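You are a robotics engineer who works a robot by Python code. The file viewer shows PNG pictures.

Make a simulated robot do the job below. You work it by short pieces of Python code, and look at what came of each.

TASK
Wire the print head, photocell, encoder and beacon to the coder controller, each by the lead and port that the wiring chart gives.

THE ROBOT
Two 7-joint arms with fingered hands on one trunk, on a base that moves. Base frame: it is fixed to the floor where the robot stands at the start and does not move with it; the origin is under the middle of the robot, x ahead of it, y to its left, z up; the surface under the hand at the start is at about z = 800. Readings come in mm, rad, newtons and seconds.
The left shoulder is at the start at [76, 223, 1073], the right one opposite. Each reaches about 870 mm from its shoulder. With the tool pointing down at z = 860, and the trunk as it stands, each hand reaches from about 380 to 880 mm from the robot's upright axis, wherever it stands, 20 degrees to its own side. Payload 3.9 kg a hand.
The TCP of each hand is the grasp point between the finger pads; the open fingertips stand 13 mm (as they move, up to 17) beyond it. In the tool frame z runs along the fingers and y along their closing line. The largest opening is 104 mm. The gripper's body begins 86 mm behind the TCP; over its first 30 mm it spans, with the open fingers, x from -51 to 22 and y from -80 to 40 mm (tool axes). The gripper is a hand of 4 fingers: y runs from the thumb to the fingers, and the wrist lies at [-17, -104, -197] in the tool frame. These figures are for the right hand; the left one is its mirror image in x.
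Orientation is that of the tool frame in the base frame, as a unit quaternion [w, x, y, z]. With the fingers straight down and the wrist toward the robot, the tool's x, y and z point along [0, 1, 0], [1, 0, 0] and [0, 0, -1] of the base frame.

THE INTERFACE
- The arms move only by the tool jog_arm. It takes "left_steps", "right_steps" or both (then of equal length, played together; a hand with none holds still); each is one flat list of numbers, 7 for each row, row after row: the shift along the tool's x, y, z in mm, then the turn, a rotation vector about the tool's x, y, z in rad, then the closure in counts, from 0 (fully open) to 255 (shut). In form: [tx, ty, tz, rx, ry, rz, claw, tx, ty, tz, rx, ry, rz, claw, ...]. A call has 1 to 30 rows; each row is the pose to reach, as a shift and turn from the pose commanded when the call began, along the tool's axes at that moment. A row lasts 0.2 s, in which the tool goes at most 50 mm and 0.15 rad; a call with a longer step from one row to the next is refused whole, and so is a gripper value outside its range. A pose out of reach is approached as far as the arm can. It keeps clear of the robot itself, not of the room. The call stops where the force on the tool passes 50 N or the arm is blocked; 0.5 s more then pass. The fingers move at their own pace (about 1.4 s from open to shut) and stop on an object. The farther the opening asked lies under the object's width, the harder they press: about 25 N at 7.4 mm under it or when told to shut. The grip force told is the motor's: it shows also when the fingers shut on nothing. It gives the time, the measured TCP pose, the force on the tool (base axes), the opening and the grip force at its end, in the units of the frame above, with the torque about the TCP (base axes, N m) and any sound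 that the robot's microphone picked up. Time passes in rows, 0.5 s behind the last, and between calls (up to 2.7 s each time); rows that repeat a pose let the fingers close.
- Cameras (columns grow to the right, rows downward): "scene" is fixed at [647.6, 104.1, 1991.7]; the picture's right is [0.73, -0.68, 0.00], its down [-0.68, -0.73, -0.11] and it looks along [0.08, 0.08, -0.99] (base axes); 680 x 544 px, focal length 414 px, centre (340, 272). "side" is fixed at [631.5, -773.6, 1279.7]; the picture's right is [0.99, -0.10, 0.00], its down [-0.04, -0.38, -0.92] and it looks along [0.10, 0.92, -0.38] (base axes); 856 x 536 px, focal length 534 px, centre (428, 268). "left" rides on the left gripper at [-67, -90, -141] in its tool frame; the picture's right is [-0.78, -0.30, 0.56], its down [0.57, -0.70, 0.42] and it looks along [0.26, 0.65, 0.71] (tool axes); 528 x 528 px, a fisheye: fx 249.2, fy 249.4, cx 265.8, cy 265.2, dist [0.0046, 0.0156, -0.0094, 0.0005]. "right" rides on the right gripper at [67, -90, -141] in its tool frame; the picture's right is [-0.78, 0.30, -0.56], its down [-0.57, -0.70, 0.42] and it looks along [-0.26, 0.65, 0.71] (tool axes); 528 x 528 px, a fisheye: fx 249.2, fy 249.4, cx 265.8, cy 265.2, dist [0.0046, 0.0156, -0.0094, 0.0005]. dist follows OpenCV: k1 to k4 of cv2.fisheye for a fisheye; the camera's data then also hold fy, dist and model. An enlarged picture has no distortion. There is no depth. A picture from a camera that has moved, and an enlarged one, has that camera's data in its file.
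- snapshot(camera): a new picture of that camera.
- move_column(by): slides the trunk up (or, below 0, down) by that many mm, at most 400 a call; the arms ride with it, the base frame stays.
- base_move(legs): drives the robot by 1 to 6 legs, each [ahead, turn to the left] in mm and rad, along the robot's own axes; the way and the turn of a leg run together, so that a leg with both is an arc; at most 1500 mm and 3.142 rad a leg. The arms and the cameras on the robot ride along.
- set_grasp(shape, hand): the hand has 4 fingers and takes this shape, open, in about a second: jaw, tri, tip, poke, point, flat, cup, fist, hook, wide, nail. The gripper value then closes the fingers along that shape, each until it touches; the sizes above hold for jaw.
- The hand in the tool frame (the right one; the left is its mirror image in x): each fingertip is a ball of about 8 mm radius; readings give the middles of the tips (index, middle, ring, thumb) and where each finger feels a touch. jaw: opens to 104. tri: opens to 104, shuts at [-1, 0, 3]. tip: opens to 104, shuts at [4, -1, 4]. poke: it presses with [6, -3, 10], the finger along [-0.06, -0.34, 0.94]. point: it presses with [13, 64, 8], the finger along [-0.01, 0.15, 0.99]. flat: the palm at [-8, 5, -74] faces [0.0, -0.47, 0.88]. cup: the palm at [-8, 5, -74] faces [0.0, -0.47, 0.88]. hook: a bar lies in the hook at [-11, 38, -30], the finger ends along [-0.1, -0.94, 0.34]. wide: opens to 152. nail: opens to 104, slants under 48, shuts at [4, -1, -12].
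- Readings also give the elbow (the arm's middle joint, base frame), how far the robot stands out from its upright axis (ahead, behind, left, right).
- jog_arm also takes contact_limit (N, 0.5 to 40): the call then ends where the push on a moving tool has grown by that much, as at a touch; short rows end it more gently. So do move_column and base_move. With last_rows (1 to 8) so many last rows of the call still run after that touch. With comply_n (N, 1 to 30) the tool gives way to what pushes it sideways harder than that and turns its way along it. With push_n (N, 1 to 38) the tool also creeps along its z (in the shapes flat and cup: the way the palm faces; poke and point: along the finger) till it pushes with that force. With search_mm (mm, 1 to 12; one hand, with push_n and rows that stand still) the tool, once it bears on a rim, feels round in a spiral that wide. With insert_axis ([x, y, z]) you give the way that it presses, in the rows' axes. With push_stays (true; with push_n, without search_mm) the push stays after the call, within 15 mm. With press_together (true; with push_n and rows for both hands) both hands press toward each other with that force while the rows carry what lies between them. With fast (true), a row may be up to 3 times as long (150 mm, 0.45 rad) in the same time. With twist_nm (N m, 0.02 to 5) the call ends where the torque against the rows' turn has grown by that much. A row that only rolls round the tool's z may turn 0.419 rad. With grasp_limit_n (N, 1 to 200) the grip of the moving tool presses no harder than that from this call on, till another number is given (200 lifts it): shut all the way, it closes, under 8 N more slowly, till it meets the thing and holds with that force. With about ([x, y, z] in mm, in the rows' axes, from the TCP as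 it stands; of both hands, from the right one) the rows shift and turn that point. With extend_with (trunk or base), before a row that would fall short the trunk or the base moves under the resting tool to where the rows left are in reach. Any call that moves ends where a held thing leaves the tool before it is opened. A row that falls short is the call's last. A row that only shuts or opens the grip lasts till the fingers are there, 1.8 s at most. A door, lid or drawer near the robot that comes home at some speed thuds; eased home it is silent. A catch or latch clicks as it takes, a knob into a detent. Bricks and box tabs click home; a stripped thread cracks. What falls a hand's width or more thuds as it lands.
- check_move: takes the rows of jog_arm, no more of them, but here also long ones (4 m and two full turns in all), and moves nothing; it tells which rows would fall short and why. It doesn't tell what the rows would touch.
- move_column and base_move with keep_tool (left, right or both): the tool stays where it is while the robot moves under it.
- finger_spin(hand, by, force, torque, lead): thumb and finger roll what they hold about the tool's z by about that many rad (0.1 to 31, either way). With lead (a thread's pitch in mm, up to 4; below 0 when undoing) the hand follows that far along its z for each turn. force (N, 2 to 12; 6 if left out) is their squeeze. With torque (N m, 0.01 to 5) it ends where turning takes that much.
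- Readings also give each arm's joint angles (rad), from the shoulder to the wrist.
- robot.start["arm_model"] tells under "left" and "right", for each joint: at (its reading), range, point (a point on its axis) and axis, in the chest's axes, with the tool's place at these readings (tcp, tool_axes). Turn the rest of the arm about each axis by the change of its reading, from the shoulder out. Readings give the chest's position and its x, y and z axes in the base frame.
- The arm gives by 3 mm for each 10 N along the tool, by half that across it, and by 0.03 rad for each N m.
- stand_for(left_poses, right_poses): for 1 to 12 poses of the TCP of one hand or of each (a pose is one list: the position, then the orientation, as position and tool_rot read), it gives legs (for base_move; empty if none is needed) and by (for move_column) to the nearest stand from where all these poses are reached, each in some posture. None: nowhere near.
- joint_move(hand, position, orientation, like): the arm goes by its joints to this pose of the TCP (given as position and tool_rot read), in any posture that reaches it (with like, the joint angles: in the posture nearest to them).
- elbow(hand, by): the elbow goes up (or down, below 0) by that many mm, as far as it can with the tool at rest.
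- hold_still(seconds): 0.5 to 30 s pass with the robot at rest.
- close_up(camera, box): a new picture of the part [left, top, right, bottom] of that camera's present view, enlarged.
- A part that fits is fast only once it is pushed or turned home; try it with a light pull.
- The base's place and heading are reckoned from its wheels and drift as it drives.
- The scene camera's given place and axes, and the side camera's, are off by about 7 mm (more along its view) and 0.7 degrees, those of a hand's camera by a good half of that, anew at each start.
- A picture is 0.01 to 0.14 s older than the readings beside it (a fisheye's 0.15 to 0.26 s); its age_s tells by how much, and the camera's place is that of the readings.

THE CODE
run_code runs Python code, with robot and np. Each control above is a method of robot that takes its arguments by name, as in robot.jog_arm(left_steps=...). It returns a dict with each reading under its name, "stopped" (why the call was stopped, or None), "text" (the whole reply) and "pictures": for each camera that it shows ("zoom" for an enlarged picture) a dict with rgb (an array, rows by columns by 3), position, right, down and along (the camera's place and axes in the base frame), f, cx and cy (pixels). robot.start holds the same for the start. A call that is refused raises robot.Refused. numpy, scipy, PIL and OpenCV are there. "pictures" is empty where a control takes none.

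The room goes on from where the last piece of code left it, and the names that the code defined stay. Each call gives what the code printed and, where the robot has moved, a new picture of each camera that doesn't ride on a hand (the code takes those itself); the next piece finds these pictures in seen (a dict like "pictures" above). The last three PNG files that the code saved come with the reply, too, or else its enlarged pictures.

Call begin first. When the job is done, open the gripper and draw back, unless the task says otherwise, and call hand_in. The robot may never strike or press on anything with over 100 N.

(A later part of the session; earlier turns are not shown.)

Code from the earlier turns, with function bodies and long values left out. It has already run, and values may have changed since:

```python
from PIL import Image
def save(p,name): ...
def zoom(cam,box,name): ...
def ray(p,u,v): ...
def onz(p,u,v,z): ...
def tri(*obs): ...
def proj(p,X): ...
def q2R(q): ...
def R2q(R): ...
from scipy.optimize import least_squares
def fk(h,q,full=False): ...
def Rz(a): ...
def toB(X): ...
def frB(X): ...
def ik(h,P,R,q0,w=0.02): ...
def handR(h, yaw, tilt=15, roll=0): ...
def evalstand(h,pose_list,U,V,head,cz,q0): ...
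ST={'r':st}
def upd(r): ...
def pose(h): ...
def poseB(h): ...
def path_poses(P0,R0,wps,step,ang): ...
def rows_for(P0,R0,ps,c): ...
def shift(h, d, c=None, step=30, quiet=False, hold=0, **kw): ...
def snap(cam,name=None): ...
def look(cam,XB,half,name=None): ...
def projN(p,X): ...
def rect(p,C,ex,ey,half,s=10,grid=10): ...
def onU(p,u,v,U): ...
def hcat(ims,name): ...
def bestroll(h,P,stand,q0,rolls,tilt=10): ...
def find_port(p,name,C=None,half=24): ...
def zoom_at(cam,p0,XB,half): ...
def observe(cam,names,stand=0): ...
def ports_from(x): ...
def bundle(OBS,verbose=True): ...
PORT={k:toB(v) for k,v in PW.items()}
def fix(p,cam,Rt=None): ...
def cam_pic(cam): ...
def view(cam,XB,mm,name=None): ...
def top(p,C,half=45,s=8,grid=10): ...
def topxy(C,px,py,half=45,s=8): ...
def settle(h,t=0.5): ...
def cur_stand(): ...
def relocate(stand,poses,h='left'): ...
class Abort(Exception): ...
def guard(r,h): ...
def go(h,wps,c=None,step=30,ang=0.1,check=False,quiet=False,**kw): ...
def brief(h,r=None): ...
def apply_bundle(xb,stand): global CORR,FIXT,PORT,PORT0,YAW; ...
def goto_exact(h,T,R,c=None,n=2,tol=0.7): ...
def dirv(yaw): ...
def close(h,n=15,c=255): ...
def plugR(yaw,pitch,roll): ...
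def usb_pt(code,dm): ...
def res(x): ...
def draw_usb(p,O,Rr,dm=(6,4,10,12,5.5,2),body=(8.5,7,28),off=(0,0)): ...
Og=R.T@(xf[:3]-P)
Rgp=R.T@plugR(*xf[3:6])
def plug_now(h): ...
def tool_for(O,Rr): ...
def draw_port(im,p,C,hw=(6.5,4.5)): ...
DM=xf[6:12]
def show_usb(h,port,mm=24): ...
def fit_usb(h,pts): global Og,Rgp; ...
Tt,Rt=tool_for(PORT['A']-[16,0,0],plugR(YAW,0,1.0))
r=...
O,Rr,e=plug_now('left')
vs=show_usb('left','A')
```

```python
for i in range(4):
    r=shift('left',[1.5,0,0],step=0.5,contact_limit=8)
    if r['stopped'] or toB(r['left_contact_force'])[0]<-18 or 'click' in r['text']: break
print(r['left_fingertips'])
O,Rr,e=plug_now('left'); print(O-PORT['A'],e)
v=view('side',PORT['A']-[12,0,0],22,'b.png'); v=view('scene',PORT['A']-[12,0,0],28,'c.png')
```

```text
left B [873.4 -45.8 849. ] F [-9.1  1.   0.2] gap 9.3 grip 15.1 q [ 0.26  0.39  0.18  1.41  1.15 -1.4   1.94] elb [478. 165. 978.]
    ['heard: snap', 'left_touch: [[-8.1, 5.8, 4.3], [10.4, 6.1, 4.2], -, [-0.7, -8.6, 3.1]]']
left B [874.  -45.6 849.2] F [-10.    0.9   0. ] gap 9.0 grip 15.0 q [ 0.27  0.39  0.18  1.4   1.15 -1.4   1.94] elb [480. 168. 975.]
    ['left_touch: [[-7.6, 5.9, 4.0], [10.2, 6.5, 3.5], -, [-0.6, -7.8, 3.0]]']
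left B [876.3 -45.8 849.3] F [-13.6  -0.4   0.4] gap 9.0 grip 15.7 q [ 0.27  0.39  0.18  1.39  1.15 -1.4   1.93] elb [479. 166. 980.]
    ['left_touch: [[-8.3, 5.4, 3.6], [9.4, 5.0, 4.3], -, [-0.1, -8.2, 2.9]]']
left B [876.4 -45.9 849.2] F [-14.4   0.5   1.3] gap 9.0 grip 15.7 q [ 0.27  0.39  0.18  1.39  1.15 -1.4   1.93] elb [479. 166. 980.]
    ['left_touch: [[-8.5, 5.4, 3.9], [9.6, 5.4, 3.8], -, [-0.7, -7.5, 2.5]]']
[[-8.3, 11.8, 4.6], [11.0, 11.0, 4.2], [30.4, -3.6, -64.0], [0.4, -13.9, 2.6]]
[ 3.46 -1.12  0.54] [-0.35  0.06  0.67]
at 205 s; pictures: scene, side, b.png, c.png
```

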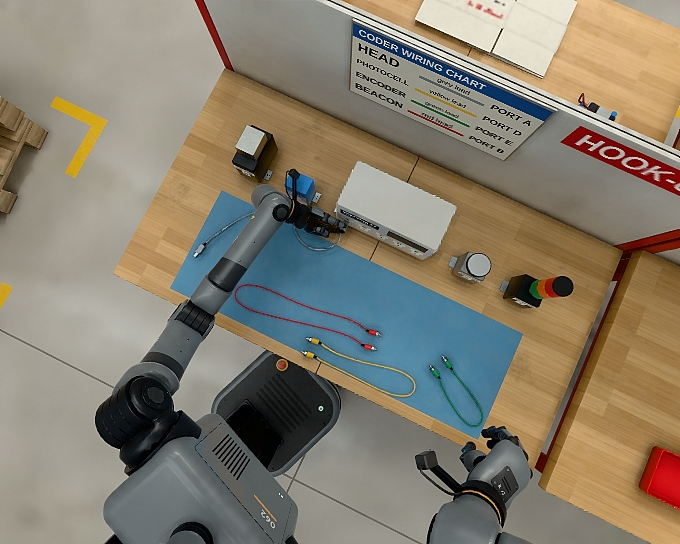

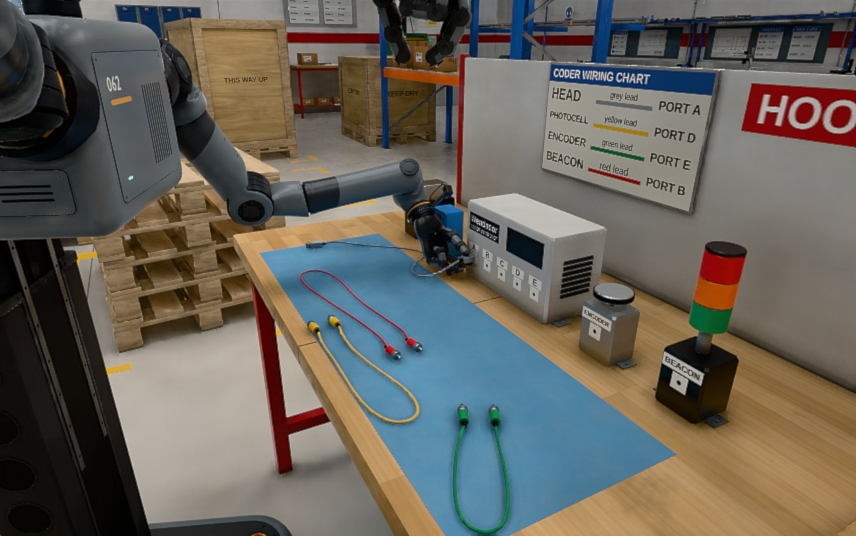

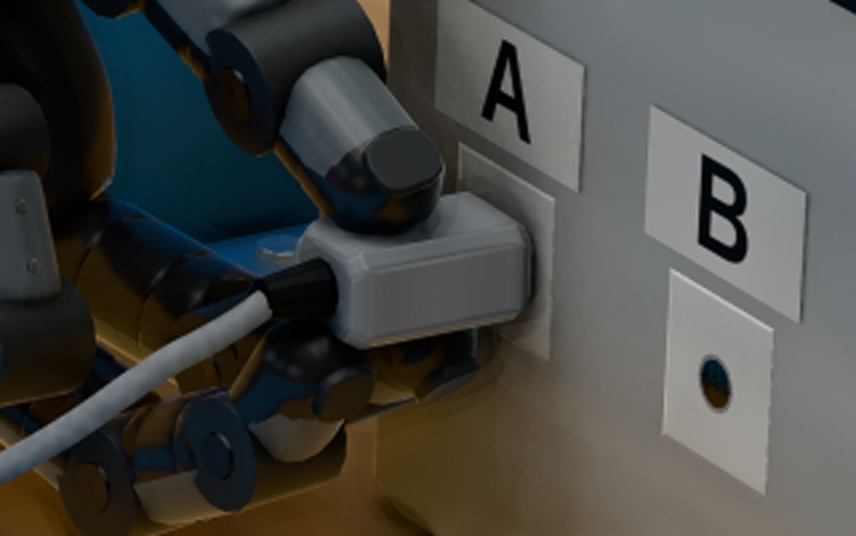

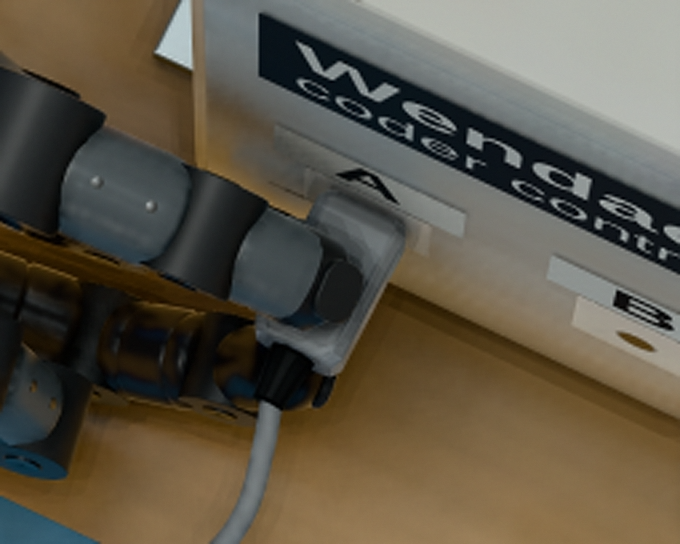

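```python
def Fm(h,t=0.6):
    r=upd(robot.hold_still(seconds=t)); return toB(r[h+'_mean force'])
def unload(h,pull=2.5,maxback=14):
    tot=0
    while tot<maxback:
        F=Fm(h); print('  back',round(tot,1),'F',F.round(1),[l for l in ST['r']['text'].split('\n') if 'heard' in l])
        if F[0]>pull: break
        d=float(np.clip((pull+0.5-F[0])*0.3,0.7,3)); r=shift(h,[-d,0,0],step=1,quiet=True); tot+=d
        if 'heard' in r['text']: brief(h)
    return F
F=unload('left')
shift('left',[1.0,0,0],quiet=True); print(Fm('left'))
r=shift('left',[0,0,0.8],c=208,hold=3); print(r['left_fingertips'])
v=view('side',PORT['A']-[12,0,0],35,'a.png')
r=shift('left',[-3,28,1],step=3,contact_limit=4)
v=view('side',PORT['A']-[30,0,0],55,'b.png')
```

```text
back 0 F [-15.1   0.5   0.9] []
  back 3.0 F [-11.   -0.3  -0.6] []
  back 6.0 F [-6.8  0.2 -1.5] []
  back 9.0 F [-0.7 -1.4  0.1] []
  back 10.1 F [ 3.6 -2.3 -0.3] []
[ 1.74 -1.65  0.15]
left B [873.1 -46.2 851.9] F [-0.3 -1.2  4.7] gap 18.1 grip 0.0 q [ 0.25  0.39  0.18  1.43  1.15 -1.4   1.96] elb [478. 167. 982.]
    ['left_touch: [-, [11.1, 54.2, -29.9], -, -]']
[[-8.1, 17.3, 4.0], [10.8, 15.9, 2.7], [30.4, -3.6, -64.0], [-0.9, -18.3, 3.1]]
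left B [870.7 -17.2 852.6] F [ 1.3 -0.6  3.1] gap 18.1 grip 0.0 q [ 0.23  0.42  0.23  1.44  1.18 -1.43  1.92] elb [467. 179. 978.]
    ['left_touch: [-, [11.0, 54.3, -29.8], -, -]']
at 217 s; pictures: scene, side, a.png, b.png
```

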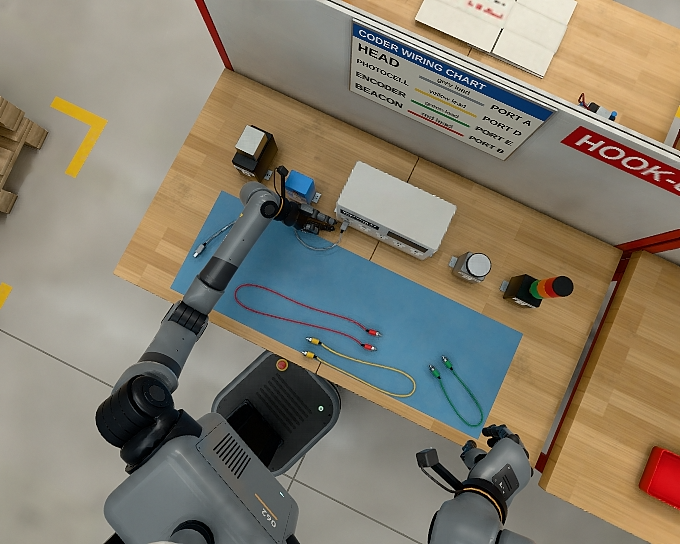

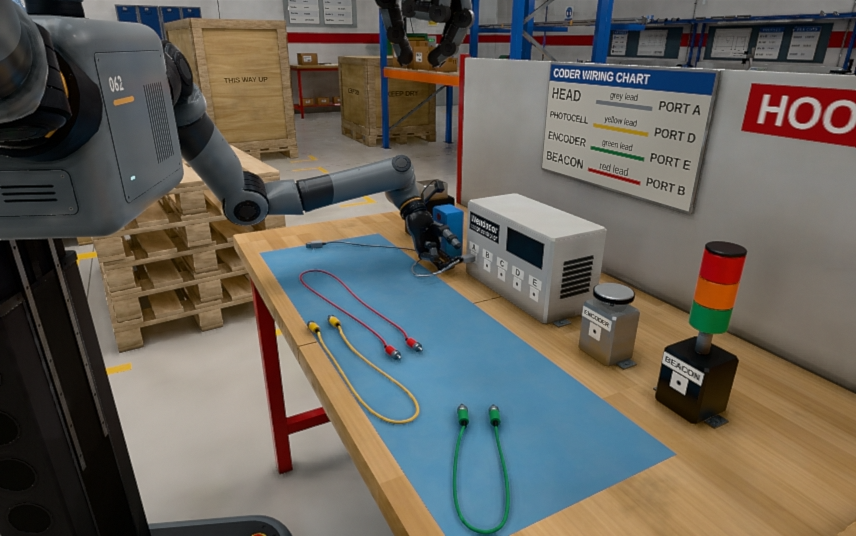

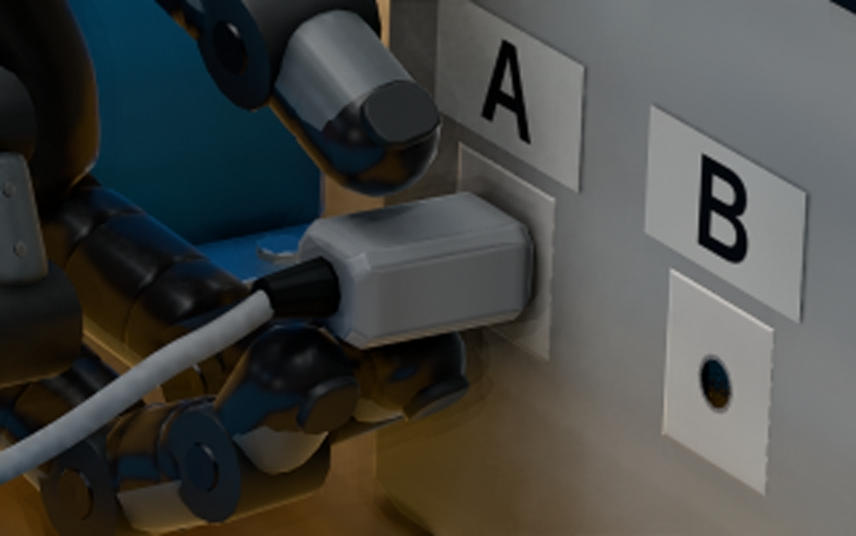

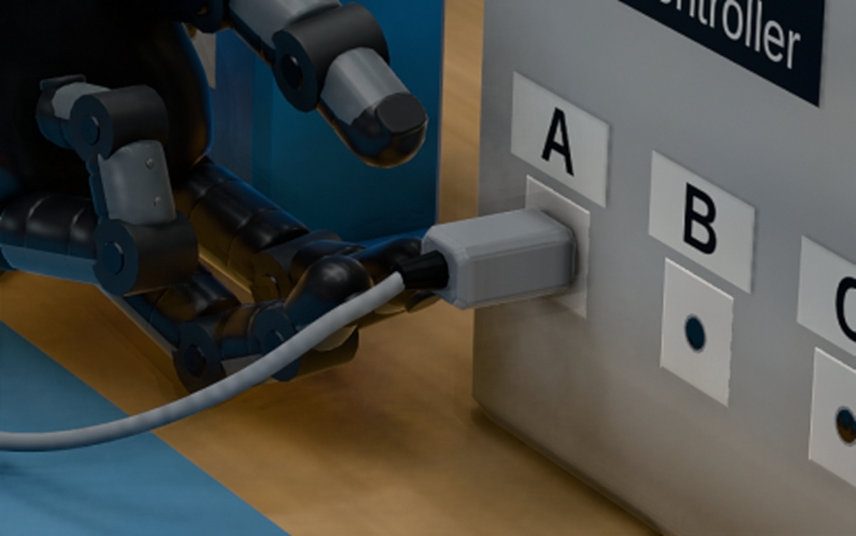

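```python
r=shift('left',[-5,6,25],step=4,contact_limit=6)
r=shift('left',[-30,10,60],step=15)
wp=[([740,130,950],handR('left',-50,10,-45)),([690,250,930],handR('left',-120,10,-10)),([690,300,890],handR('left',-180,10,0))]
if go('left',wp,check=True): go('left',wp,c=200)
settle('left')
g2=view('left',[650,305,810],55)
C=[650,305,816.5]
hcat([top(g2,C,40,8)],'a.png')
v=view('side',[680,290,815],70,'b.png')
v=view('scene',[780,150,800],220,'c.png')
```

```text
left B [865.5 -10.5 875.2] F [ 0.6 -0.  -0.7] gap 18.1 grip 0.0 q [ 0.2   0.43  0.25  1.52  1.19 -1.47  1.97] elb [467. 187. 978.]
left B [834.   -1.9 935.6] F [ 0.3  0.3 -0.4] gap 18.1 grip 0.2 q [ 0.11  0.44  0.3   1.78  1.22 -1.57  2.13] elb [444. 202. 975.]
every row is in reach
left B [692.4 301.  889.5] F [-0.3  0.   0.1] gap 21.6 grip 0.0 q [-0.31  1.04  0.45  1.59  1.75 -1.75 -1.33] elb [ 394.  359. 1093.]
at 230 s; pictures: scene, side, a.png, b.png, c.png
```

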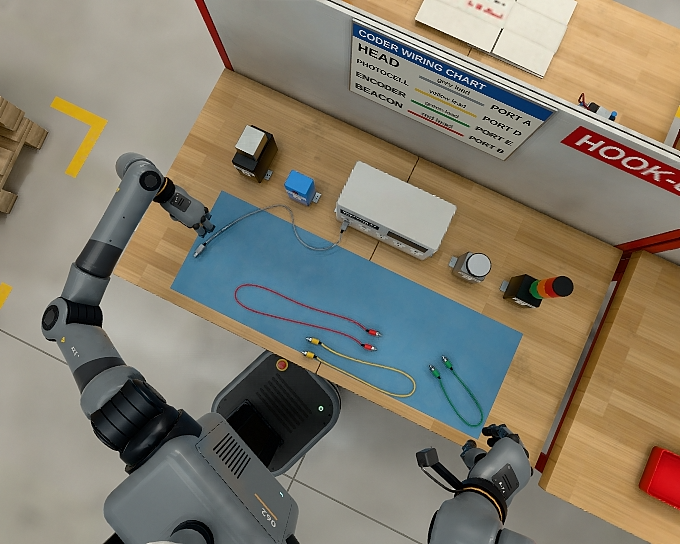

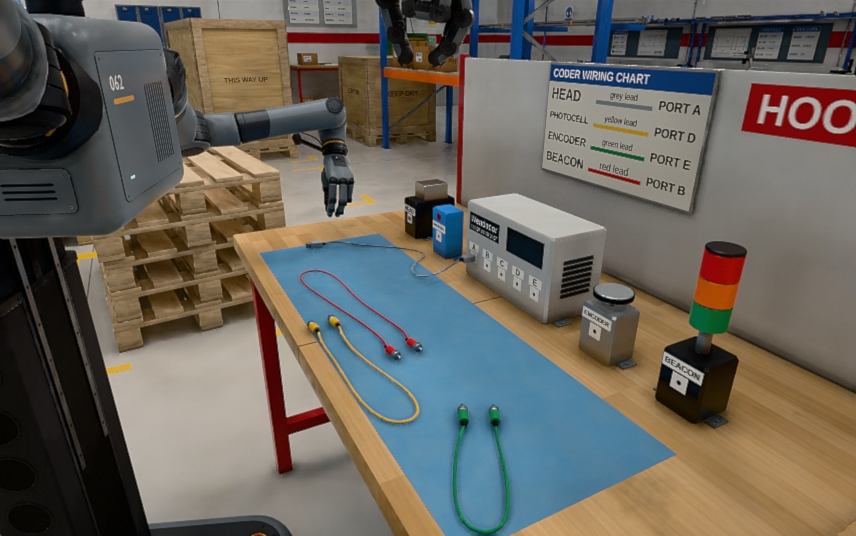

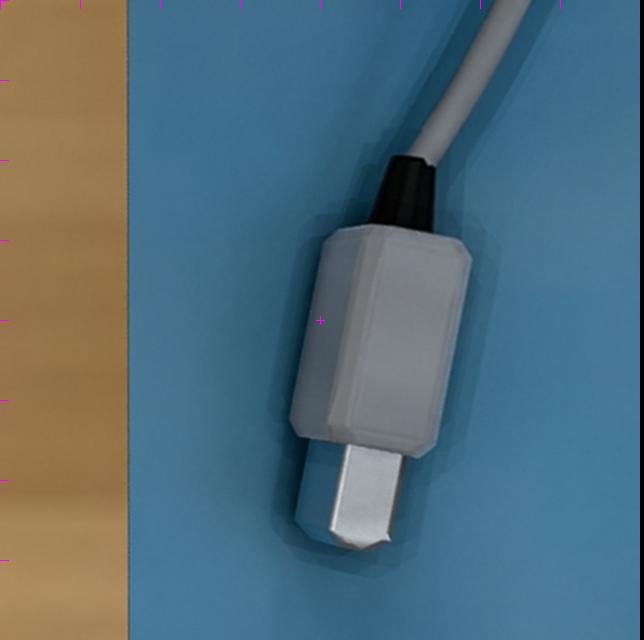

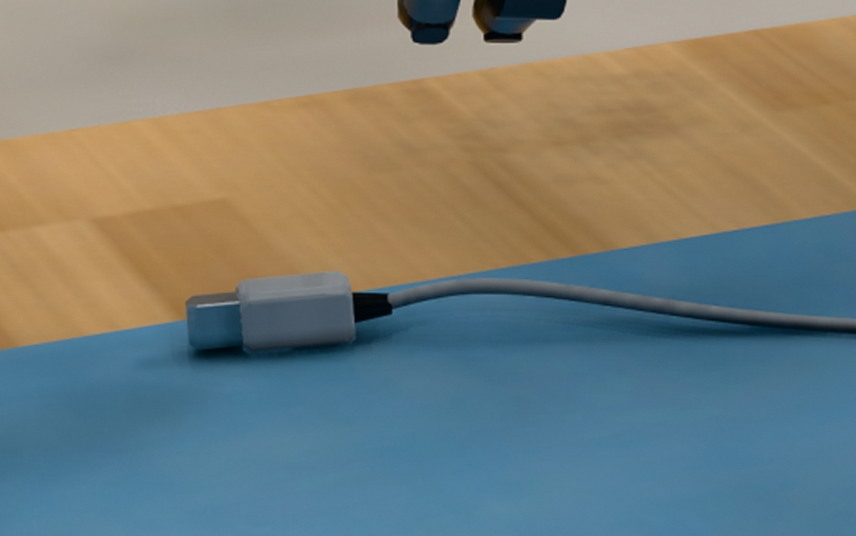

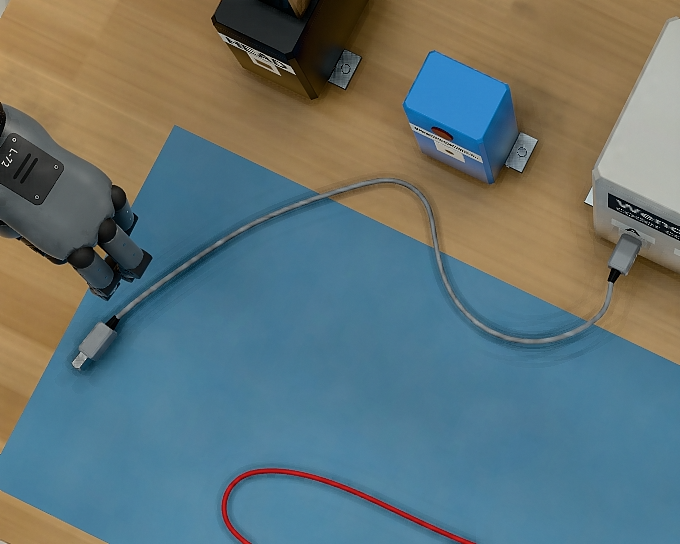

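```python
def approach(h,Cxy,yaw,back=3.3,tilt=10,c=200,roll=0):
    Rp=handR(h,yaw,tilt,roll); T=np.array([Cxy[0],Cxy[1],838.])-dirv(yaw)*back
    go(h,[(T,Rp)],c=c,quiet=True)
    # average several noisy readings on the way down
    es=[]
    for dz in (0,-4,-4,-4):
        shift(h,[0,0,dz],quiet=True); T[2]+=dz; es.append(poseB(h)[0]-T)
    e=np.mean(es,0); print('mean err',e.round(1),np.std(es,0).round(1))
    shift(h,-e,quiet=True)
    r=shift(h,[0,0,-13],step=1,contact_limit=2); guard(r,h)
    return T
yaw=-190.8
T=approach('left',[648,294.4],yaw)
v=view('left',[648,294,810],35,'a.png')
v=view('side',[648,294,815],30,'b.png')
```

```text
mean err [-2.5 -1.7  2.3] [0.5 0.9 0.5]
left B [651.1 293.3 814.7] F [ 0.1 -0.8  2.1] gap 21.6 grip 0.1 q [-0.33  0.96  0.32  1.57  1.66 -1.72 -1.56] elb [ 378.  349. 1076.]
    ["stopped in row 13 (left hand): the force on the tool changed by as much as was asked; the commanded pose now lies on the row's line, as far along as the tool got", 'left_touch: [-, [16.3, 16.2, 13.3], -, -]']
at 237 s; pictures: scene, side, a.png, b.png
```

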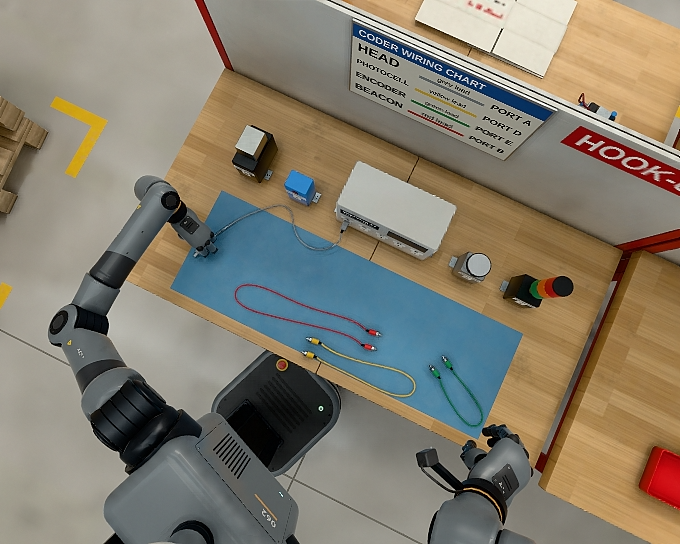

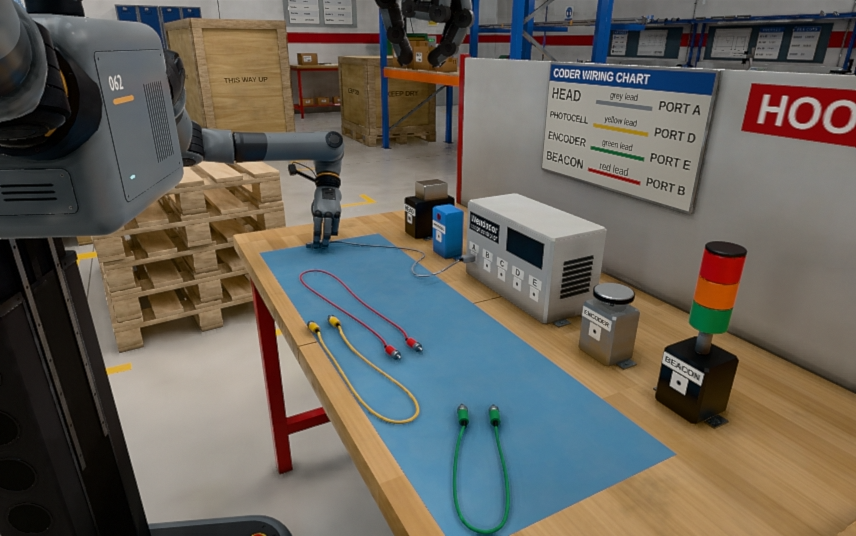

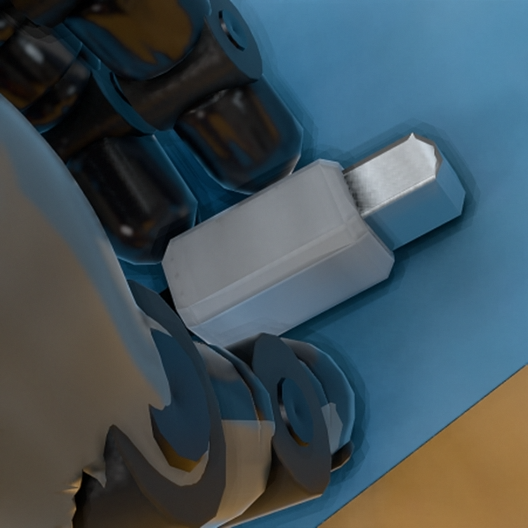

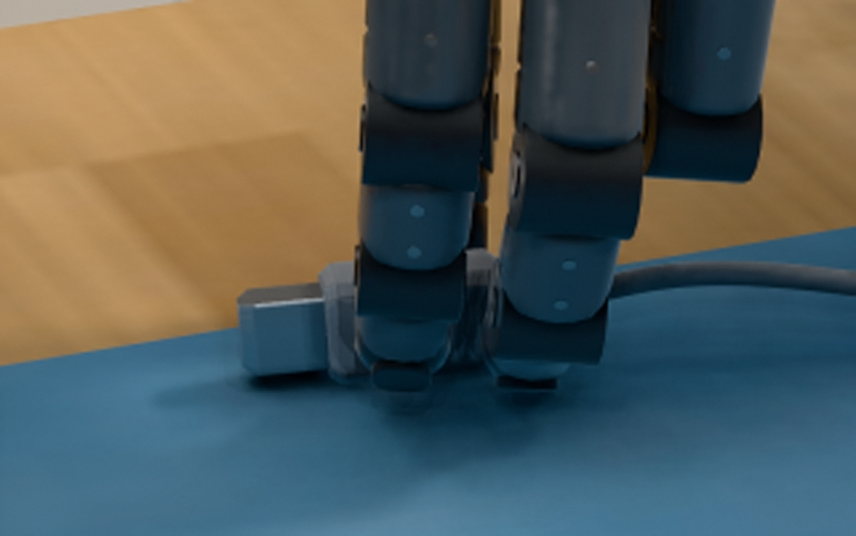

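```python
shift('left',[0,0,0.6],quiet=True)
close('left',17)
r=shift('left',[10,-5,50],step=8)
wp=[([690,270,930],handR('left',-180,10,0)),([700,250,950],handR('left',-115,10,-15)),([720,250,950],handR('left',-65,10,-40))]
if go('left',wp,check=True): go('left',wp,step=15,ang=0.08)
wp=[([750,260,940],handR('left',-25,10,-60)),([800,270,900],handR('left',0,10,-86))]
if go('left',wp,check=True): go('left',wp,step=15,ang=0.08)
P,R=settle('left')
v=view('side',P+[-20,-30,-30],100,'b.png')
v=view('scene',[780,150,800],220,'c.png')
```

```text
left B [651.  294.1 815.1] F [ 0.2 -0.4  0.5] gap 7.9 grip 11.9 q [-0.33  0.97  0.32  1.57  1.66 -1.72 -1.56] elb [ 380.  351. 1073.]
    ['left_touch: [[-7.0, 5.9, 4.5], [6.3, 7.4, 3.6], -, [0.1, -7.1, 3.0]]']
[[-8.3, 11.0, 3.9], [11.0, 11.2, 2.8], [30.0, -7.1, -59.7], [1.3, -13.1, 2.2]]
left B [664.  289.3 865.5] F [-0.7 -0.9 -0.3] gap 8.9 grip 11.9 q [-0.36  1.07  0.37  1.65  1.77 -1.74 -1.47] elb [ 377.  361. 1100.]
    ['left_touch: [[-6.8, 5.4, 3.5], [6.7, 7.5, 4.3], -, [0.1, -6.6, 2.6]]']
every row is in reach
left B [722.4 251.4 949.7] F [-0.3  0.   0.2] gap 8.5 grip 12.0 q [-0.42  1.25  0.41  1.9   1.43 -1.57  1.  ] elb [ 392.  380. 1150.]
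    ['left_touch: [[-7.2, 5.9, 3.7], [6.7, 6.5, 3.5], -, [-0.8, -7.9, 3.2]]']
every row is in reach
left B [800.4 267.9 902.1] F [ 0.6  0.2 -0.7] gap 7.8 grip 12.3 q [-0.14  0.98  0.41  1.26  1.8  -1.56  1.59] elb [ 421.  337. 1075.]
    ['left_touch: [[-6.4, 6.5, 3.9], [7.7, 7.5, 4.5], -, [0.1, -8.3, 2.5]]']
at 255 s; pictures: scene, side, b.png, c.png
```

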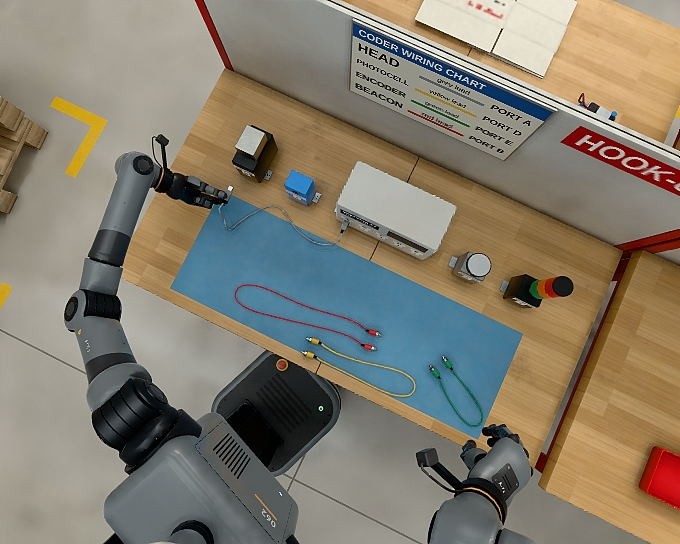

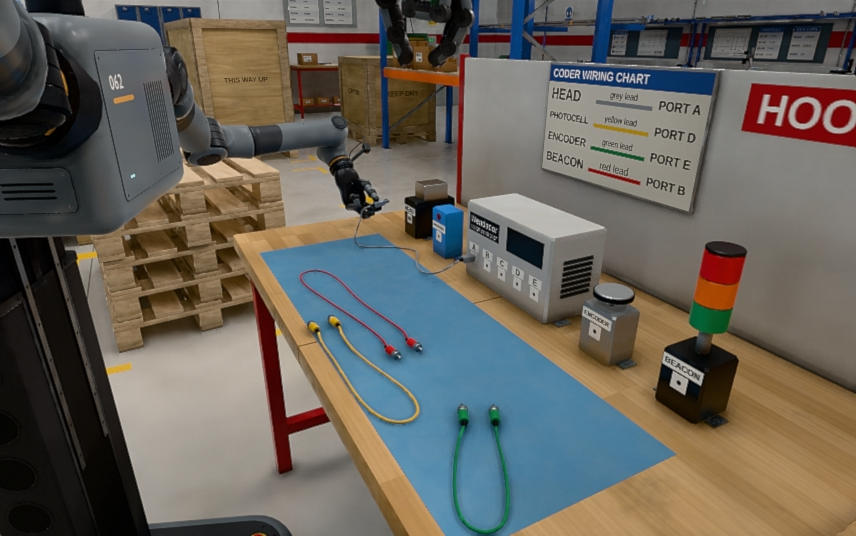

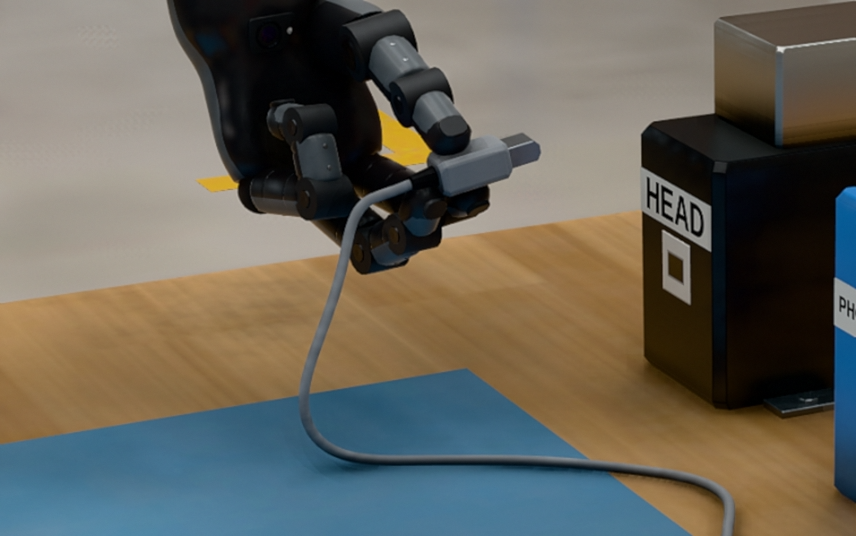

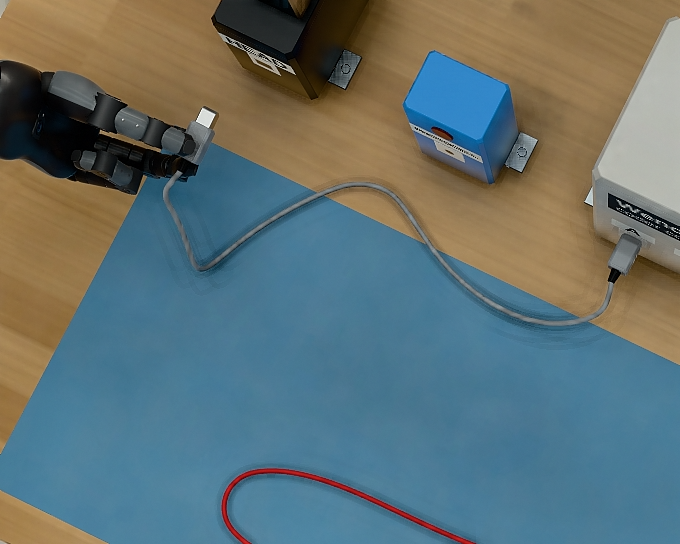

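```python
r=shift('left',[35,0,-30],step=6,contact_limit=3)
P,R=settle('left')
N0=P+np.array([24,-3,0])
va=view('left',N0,20,'a.png'); vb=view('side',N0,24,'b.png'); vc=view('scene',N0,28,'c.png')
```

```text
left B [834.7 268.2 871.6] F [-0.4 -0.  -0.2] gap 7.8 grip 11.8 q [ 0.09  0.97  0.28  0.96  1.73 -1.57  1.47] elb [ 475.  310. 1076.]
    ['left_touch: [[-7.6, 6.9, 4.1], [8.4, 7.1, 4.8], -, [-0.1, -7.2, 3.2]]']
at 258 s; pictures: scene, side, a.png, b.png, c.png
```

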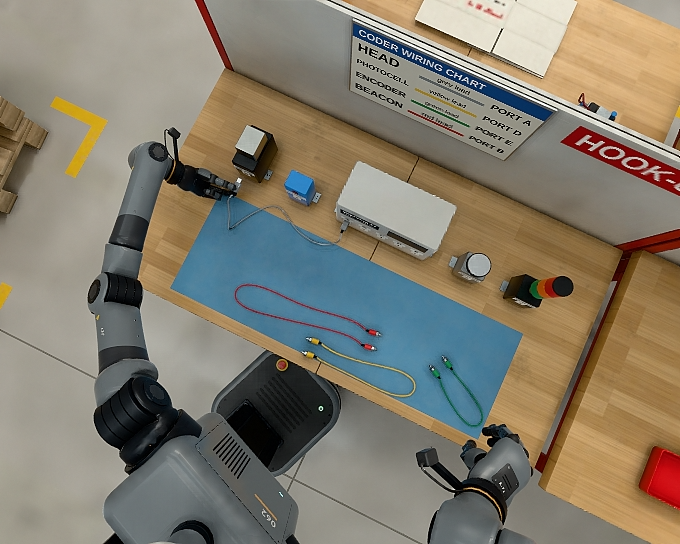

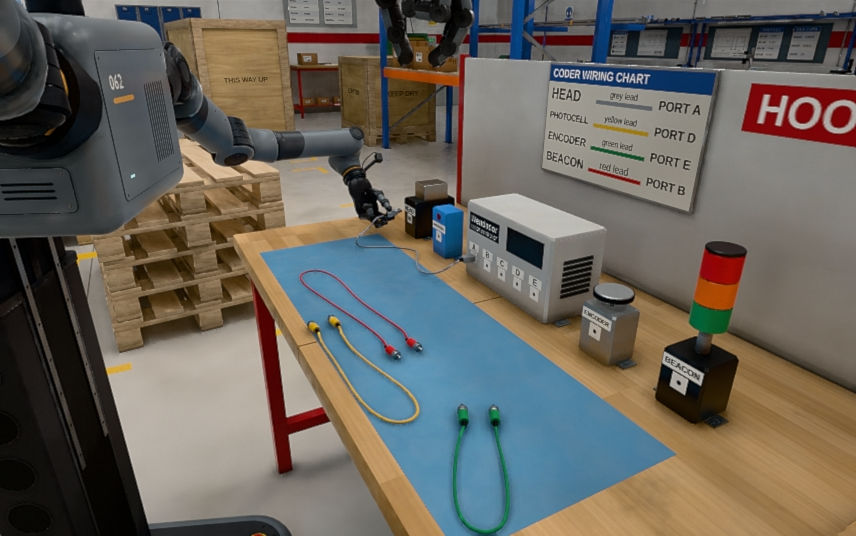

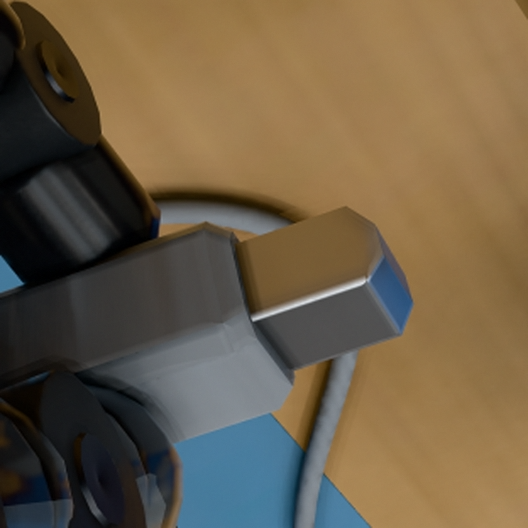

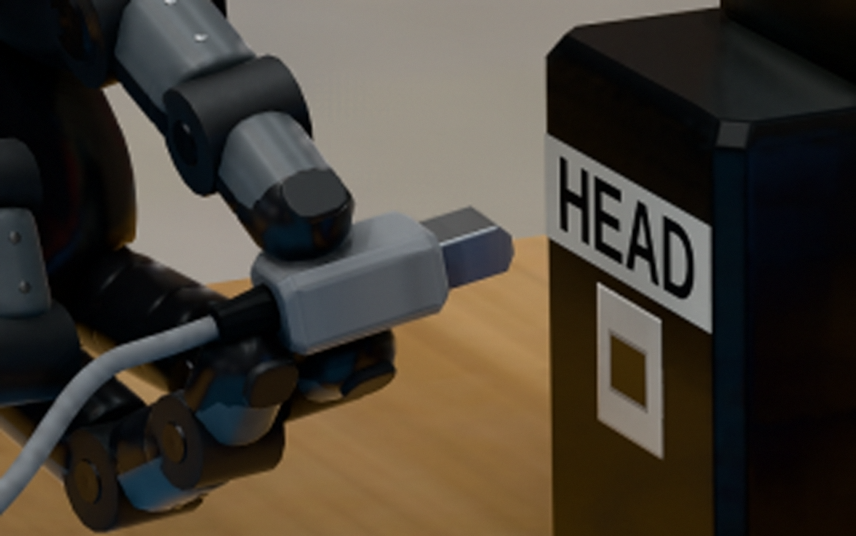

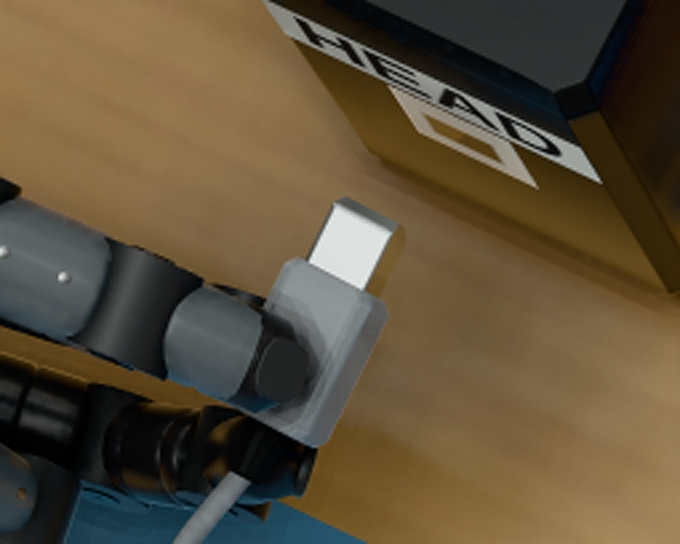

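```python
fit_usb('left',[(va,dict(blb=(240,243),blt=(253,319),brt=(296,370),slb=(345,207),slt=(368,279),srt=(402,333),nlb=(376,226),nrt=(413,305))),
 (vb,dict(slt=(471,207),srt=(496,226),srb=(505,272),nrt=(512,235),nrb=(513,258))),
 (vc,dict(blt=(307,262),brt=(363,291),slt=(335,202),srt=(391,232),nlt=(344,198),nrt=(400,226)))])
O,Rr,e=plug_now('left')
hcat([draw_usb(p,O,Rr,DM,body=(8,6.5,27.5)) for p in (va,vb)],'a.png')
Tt,Rt=tool_for(PORT['head'],plugR(YAW,0,1.0))
for nm,pt in dict(midPIP=[11,42,-33],idxPIP=[-11,35,-33],ringMCP=[35,33,-78],midMCP=[11,35,-80],idxMCP=[-14,33,-78],thumb=[0,-14,3],thumbIP=[-2,-28,-18],thumbbase=[-10,-42,-60]).items(): print(nm,Tt+Rt@np.array(pt))
```

```text
fit [857.   261.84 874.33  -1.88   9.66   1.15  -0.03  -0.08   0.06  -0.1    0.03   0.07] 12.8
in tool [-21.04  -3.27   9.91]
midPIP [847.65 303.83 813.74]
idxPIP [870.13 307.79 817.27]
ringMCP [817.51 342.35 830.76]
midMCP [840.01 349.28 825.34]
idxMCP [864.92 352.23 823.29]
thumb [874.54 267.05 863.51]
thumbIP [874.9  287.01 879.08]
thumbbase [877.12 328.71 895.83]
at 258 s; pictures: a.png
```

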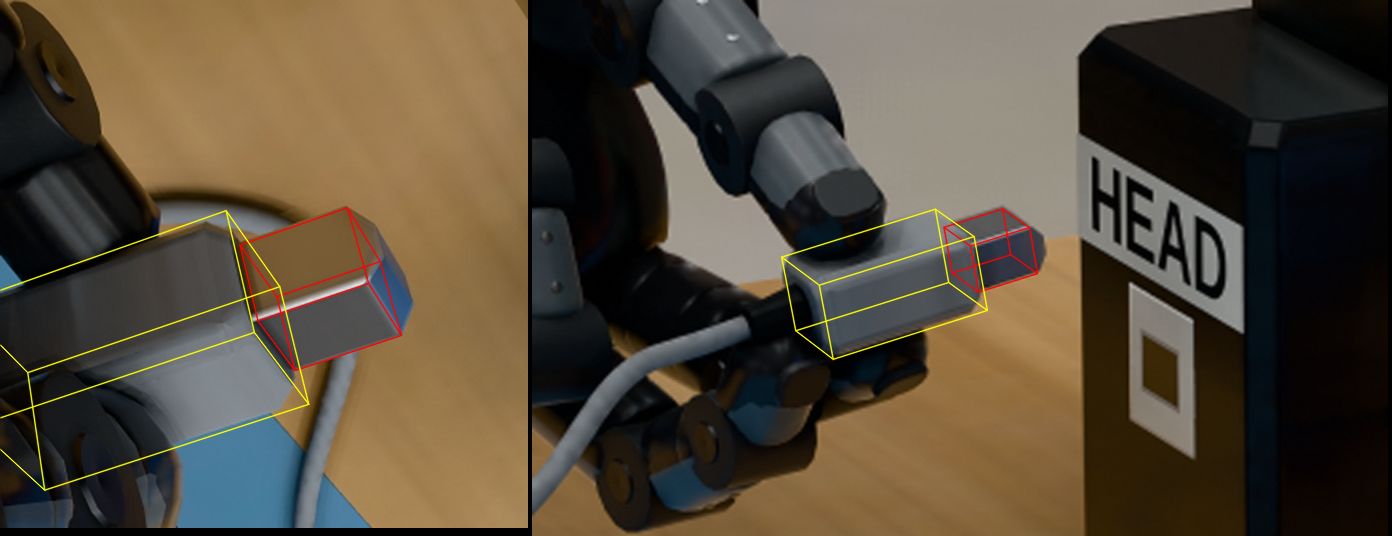

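```python
Tt,Rt=tool_for(PORT['head']-[18,0,0],plugR(YAW,0,1.0))
go('left',[(Tt,Rt)],step=4,ang=0.04,contact_limit=4)
settle('left')
O,Rr,e=plug_now('left'); print(O-PORT['head'],e)
def show_at(h,port,O,Rr,mm=24):
    out=[]
    for cam,nm in((h,'a'),('side','b'),('scene','c')):
        p=view(cam,O+[8,0,0],mm); out.append(p)
        Image.fromarray(draw_port(draw_usb(p,O,Rr,DM,body=(8,6.5,27.5)),p,PORT[port])).save(nm+'.png')
    return out
vs=show_at('left','head',PORT['head']-[18,0,0],plugR(YAW,0,1.0))
```

```text
left B [853.4 272.5 849.6] F [-1.6  0.1  0. ] gap 7.8 grip 11.9 q [ 0.48  0.99  0.07  0.45  1.63 -1.67  1.4 ] elb [ 551.  267. 1106.]
    ['left_touch: [[-6.8, 6.1, 4.0], [8.0, 6.9, 4.4], -, [1.1, -7.7, 2.9]]']
[-18.14   1.68  -0.6 ] [ 0.22 -0.16  0.85]
at 261 s; pictures: scene, side, a.png, b.png, c.png
```

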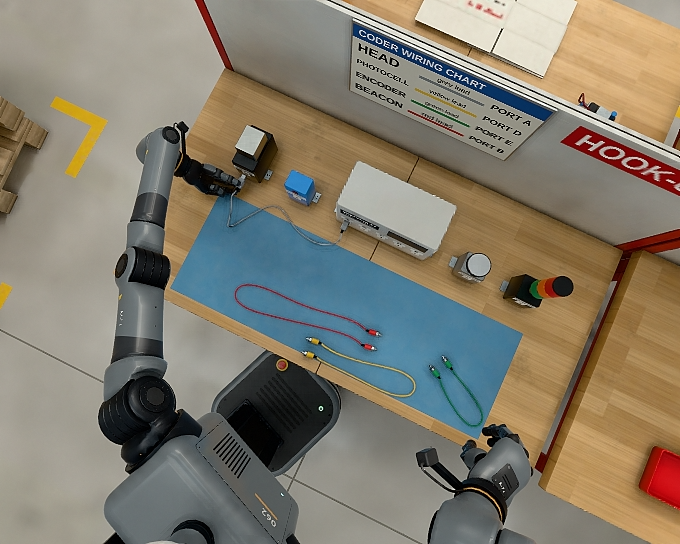

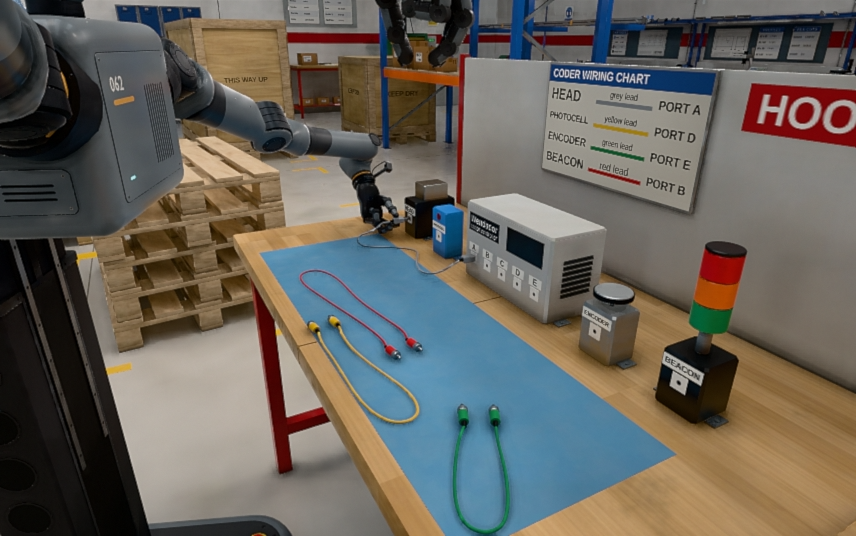

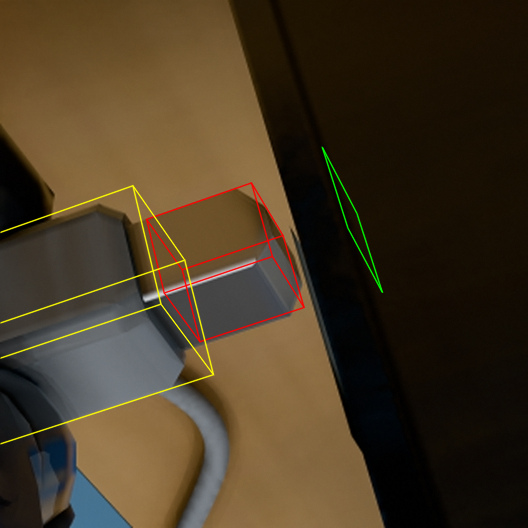

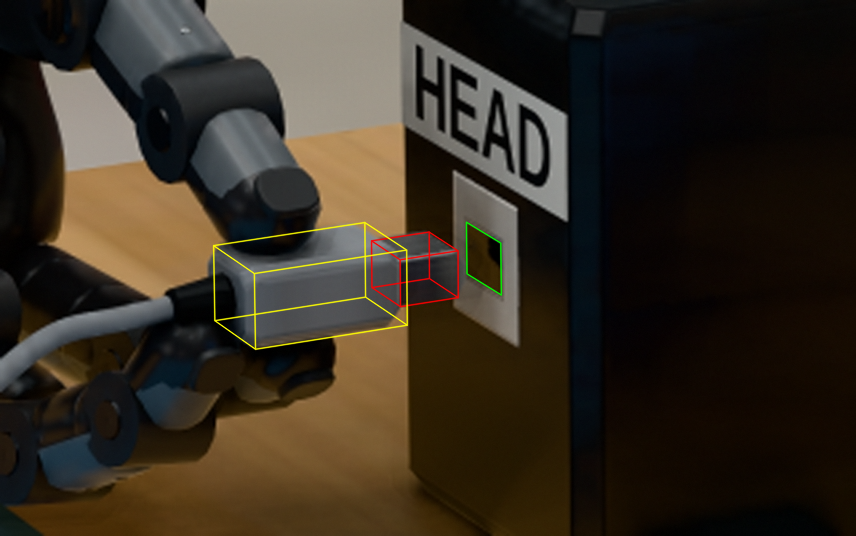

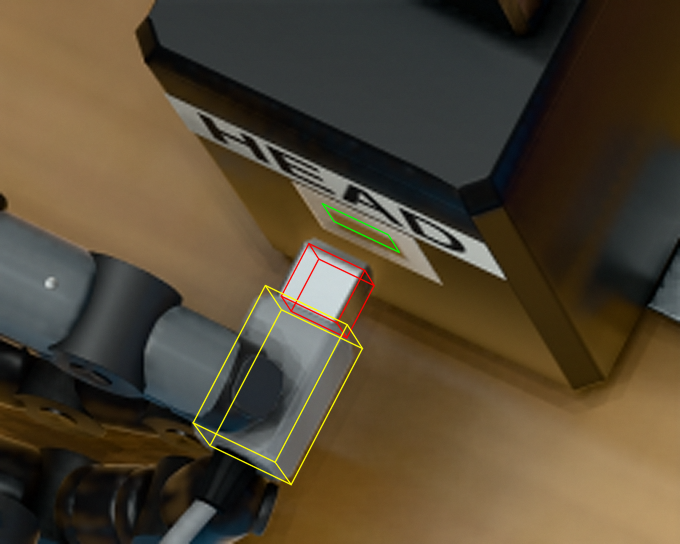

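```python
P,R=poseB('left')
for d in (10,20,30): print(d,go('left',[(P+[d,0,0],R)],check=True))
q=ST['r']['left_joint angles']; U,V,hd,cz=cur_stand()
for dz in (0,-60,-100):
    o=evalstand('left',[(P+[28,0,0],R)],U,V,hd,cz+dz,q)[0]; print(dz,o[0],o[1:4],o[4])
```

```text
left hand would fall short: row 1 (row 1: the arm is stretched; short by 9.0 mm and 0.0 rad; the last pose is in reach with the trunk moved by -50.0 mm; with extend_with the robot looks for a place from which the rows are in reach)
10 False
left hand would fall short: row 1 (row 1: the arm is stretched; short by 19.0 mm and 0.0 rad; the last pose is in reach with the trunk moved by -50.0 mm; with extend_with the robot looks for a place from which the rows are in reach)
20 False
left hand would fall short: row 1 (row 1: the arm is stretched; short by 29.0 mm and 0.0 rad; the last pose is in reach with the trunk moved by -100.0 mm; with extend_with the robot looks for a place from which the rows are in reach)
30 False
0 [ 0.57  0.98  0.05  0.36  1.57 -1.6   1.4 ] (np.float64(3.3465847559192277), np.float64(0.07485602994203316), np.float64(0.324722206839291)) [ 565.37  254.94 1118.08]
-60 [ 0.57  1.09 -0.1   0.46  1.78 -1.7   1.49] (np.float64(0.06849972490380135), np.float64(0.001762312306613712), np.float64(0.30663824996266986)) [ 560.71  273.1  1077.67]
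-100 [ 0.43  1.22 -0.16  0.71  2.   -1.66  1.62] (np.float64(0.00926332606588428), np.float64(0.0004181080788004368), np.float64(0.34385199362856667)) [ 535.29  305.57 1050.25]
at 261 s; pictures: scene, side
```

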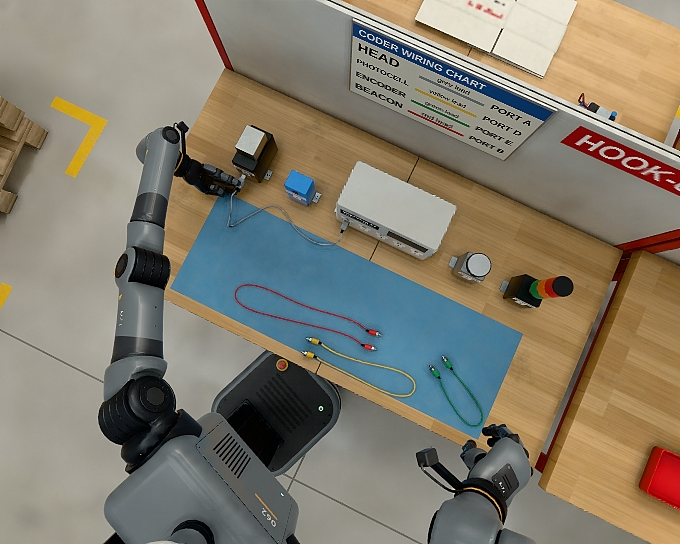

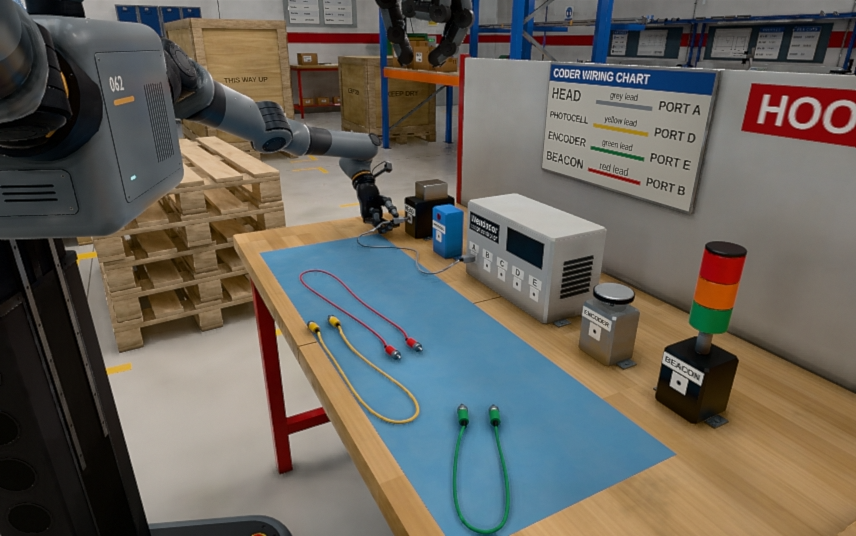

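```python
shift('left',[-25,0,20],step=6)
r=upd(robot.move_column(by=-110,keep_tool='left')); guard(r,'left'); brief('left'); print(cur_stand())
r=shift('left',[22,0,-20],step=4,contact_limit=4); guard(r,'left')
P,R=settle('left'); print(go('left',[(P+[33,0,0],R)],check=True))
vs=show_at('left','head',PORT['head']-[21,0,0],plugR(YAW,0,1.0))
```

```text
left B [828.  273.  869.8] F [-0.6  0.1 -0.2] gap 7.8 grip 12.0 q [ 0.12  1.03  0.18  0.92  1.79 -1.63  1.61] elb [ 480.  313. 1089.]
    ['left_touch: [[-7.2, 6.0, 4.1], [8.4, 7.4, 4.2], -, [0.3, -7.2, 2.8]]']
left B [827.8 272.  870.3] F [ 0.4 -0.1  0.7] gap 7.8 grip 11.7 q [-0.03  1.17  0.35  1.19  1.92 -1.69  1.84] elb [ 455.  347. 1012.]
    ['left_touch: [[-7.5, 5.7, 4.3], [8.4, 7.0, 4.4], -, [0.3, -6.8, 2.9]]']
(np.float64(188.4530673447567), np.float64(-76.53634044264591), np.float64(-21.632277085819215), np.float64(1115.4))
left B [848.6 272.  851.1] F [-0.2  0.4  0. ] gap 7.8 grip 11.8 q [ 0.13  1.15  0.24  1.03  1.86 -1.71  1.77] elb [ 486.  334. 1008.]
    ['left_touch: [[-7.1, 6.4, 4.4], [8.2, 6.9, 4.0], -, [0.6, -7.8, 3.8]]']
every row is in reach
True
at 267 s; pictures: scene, side, a.png, b.png, c.png
```

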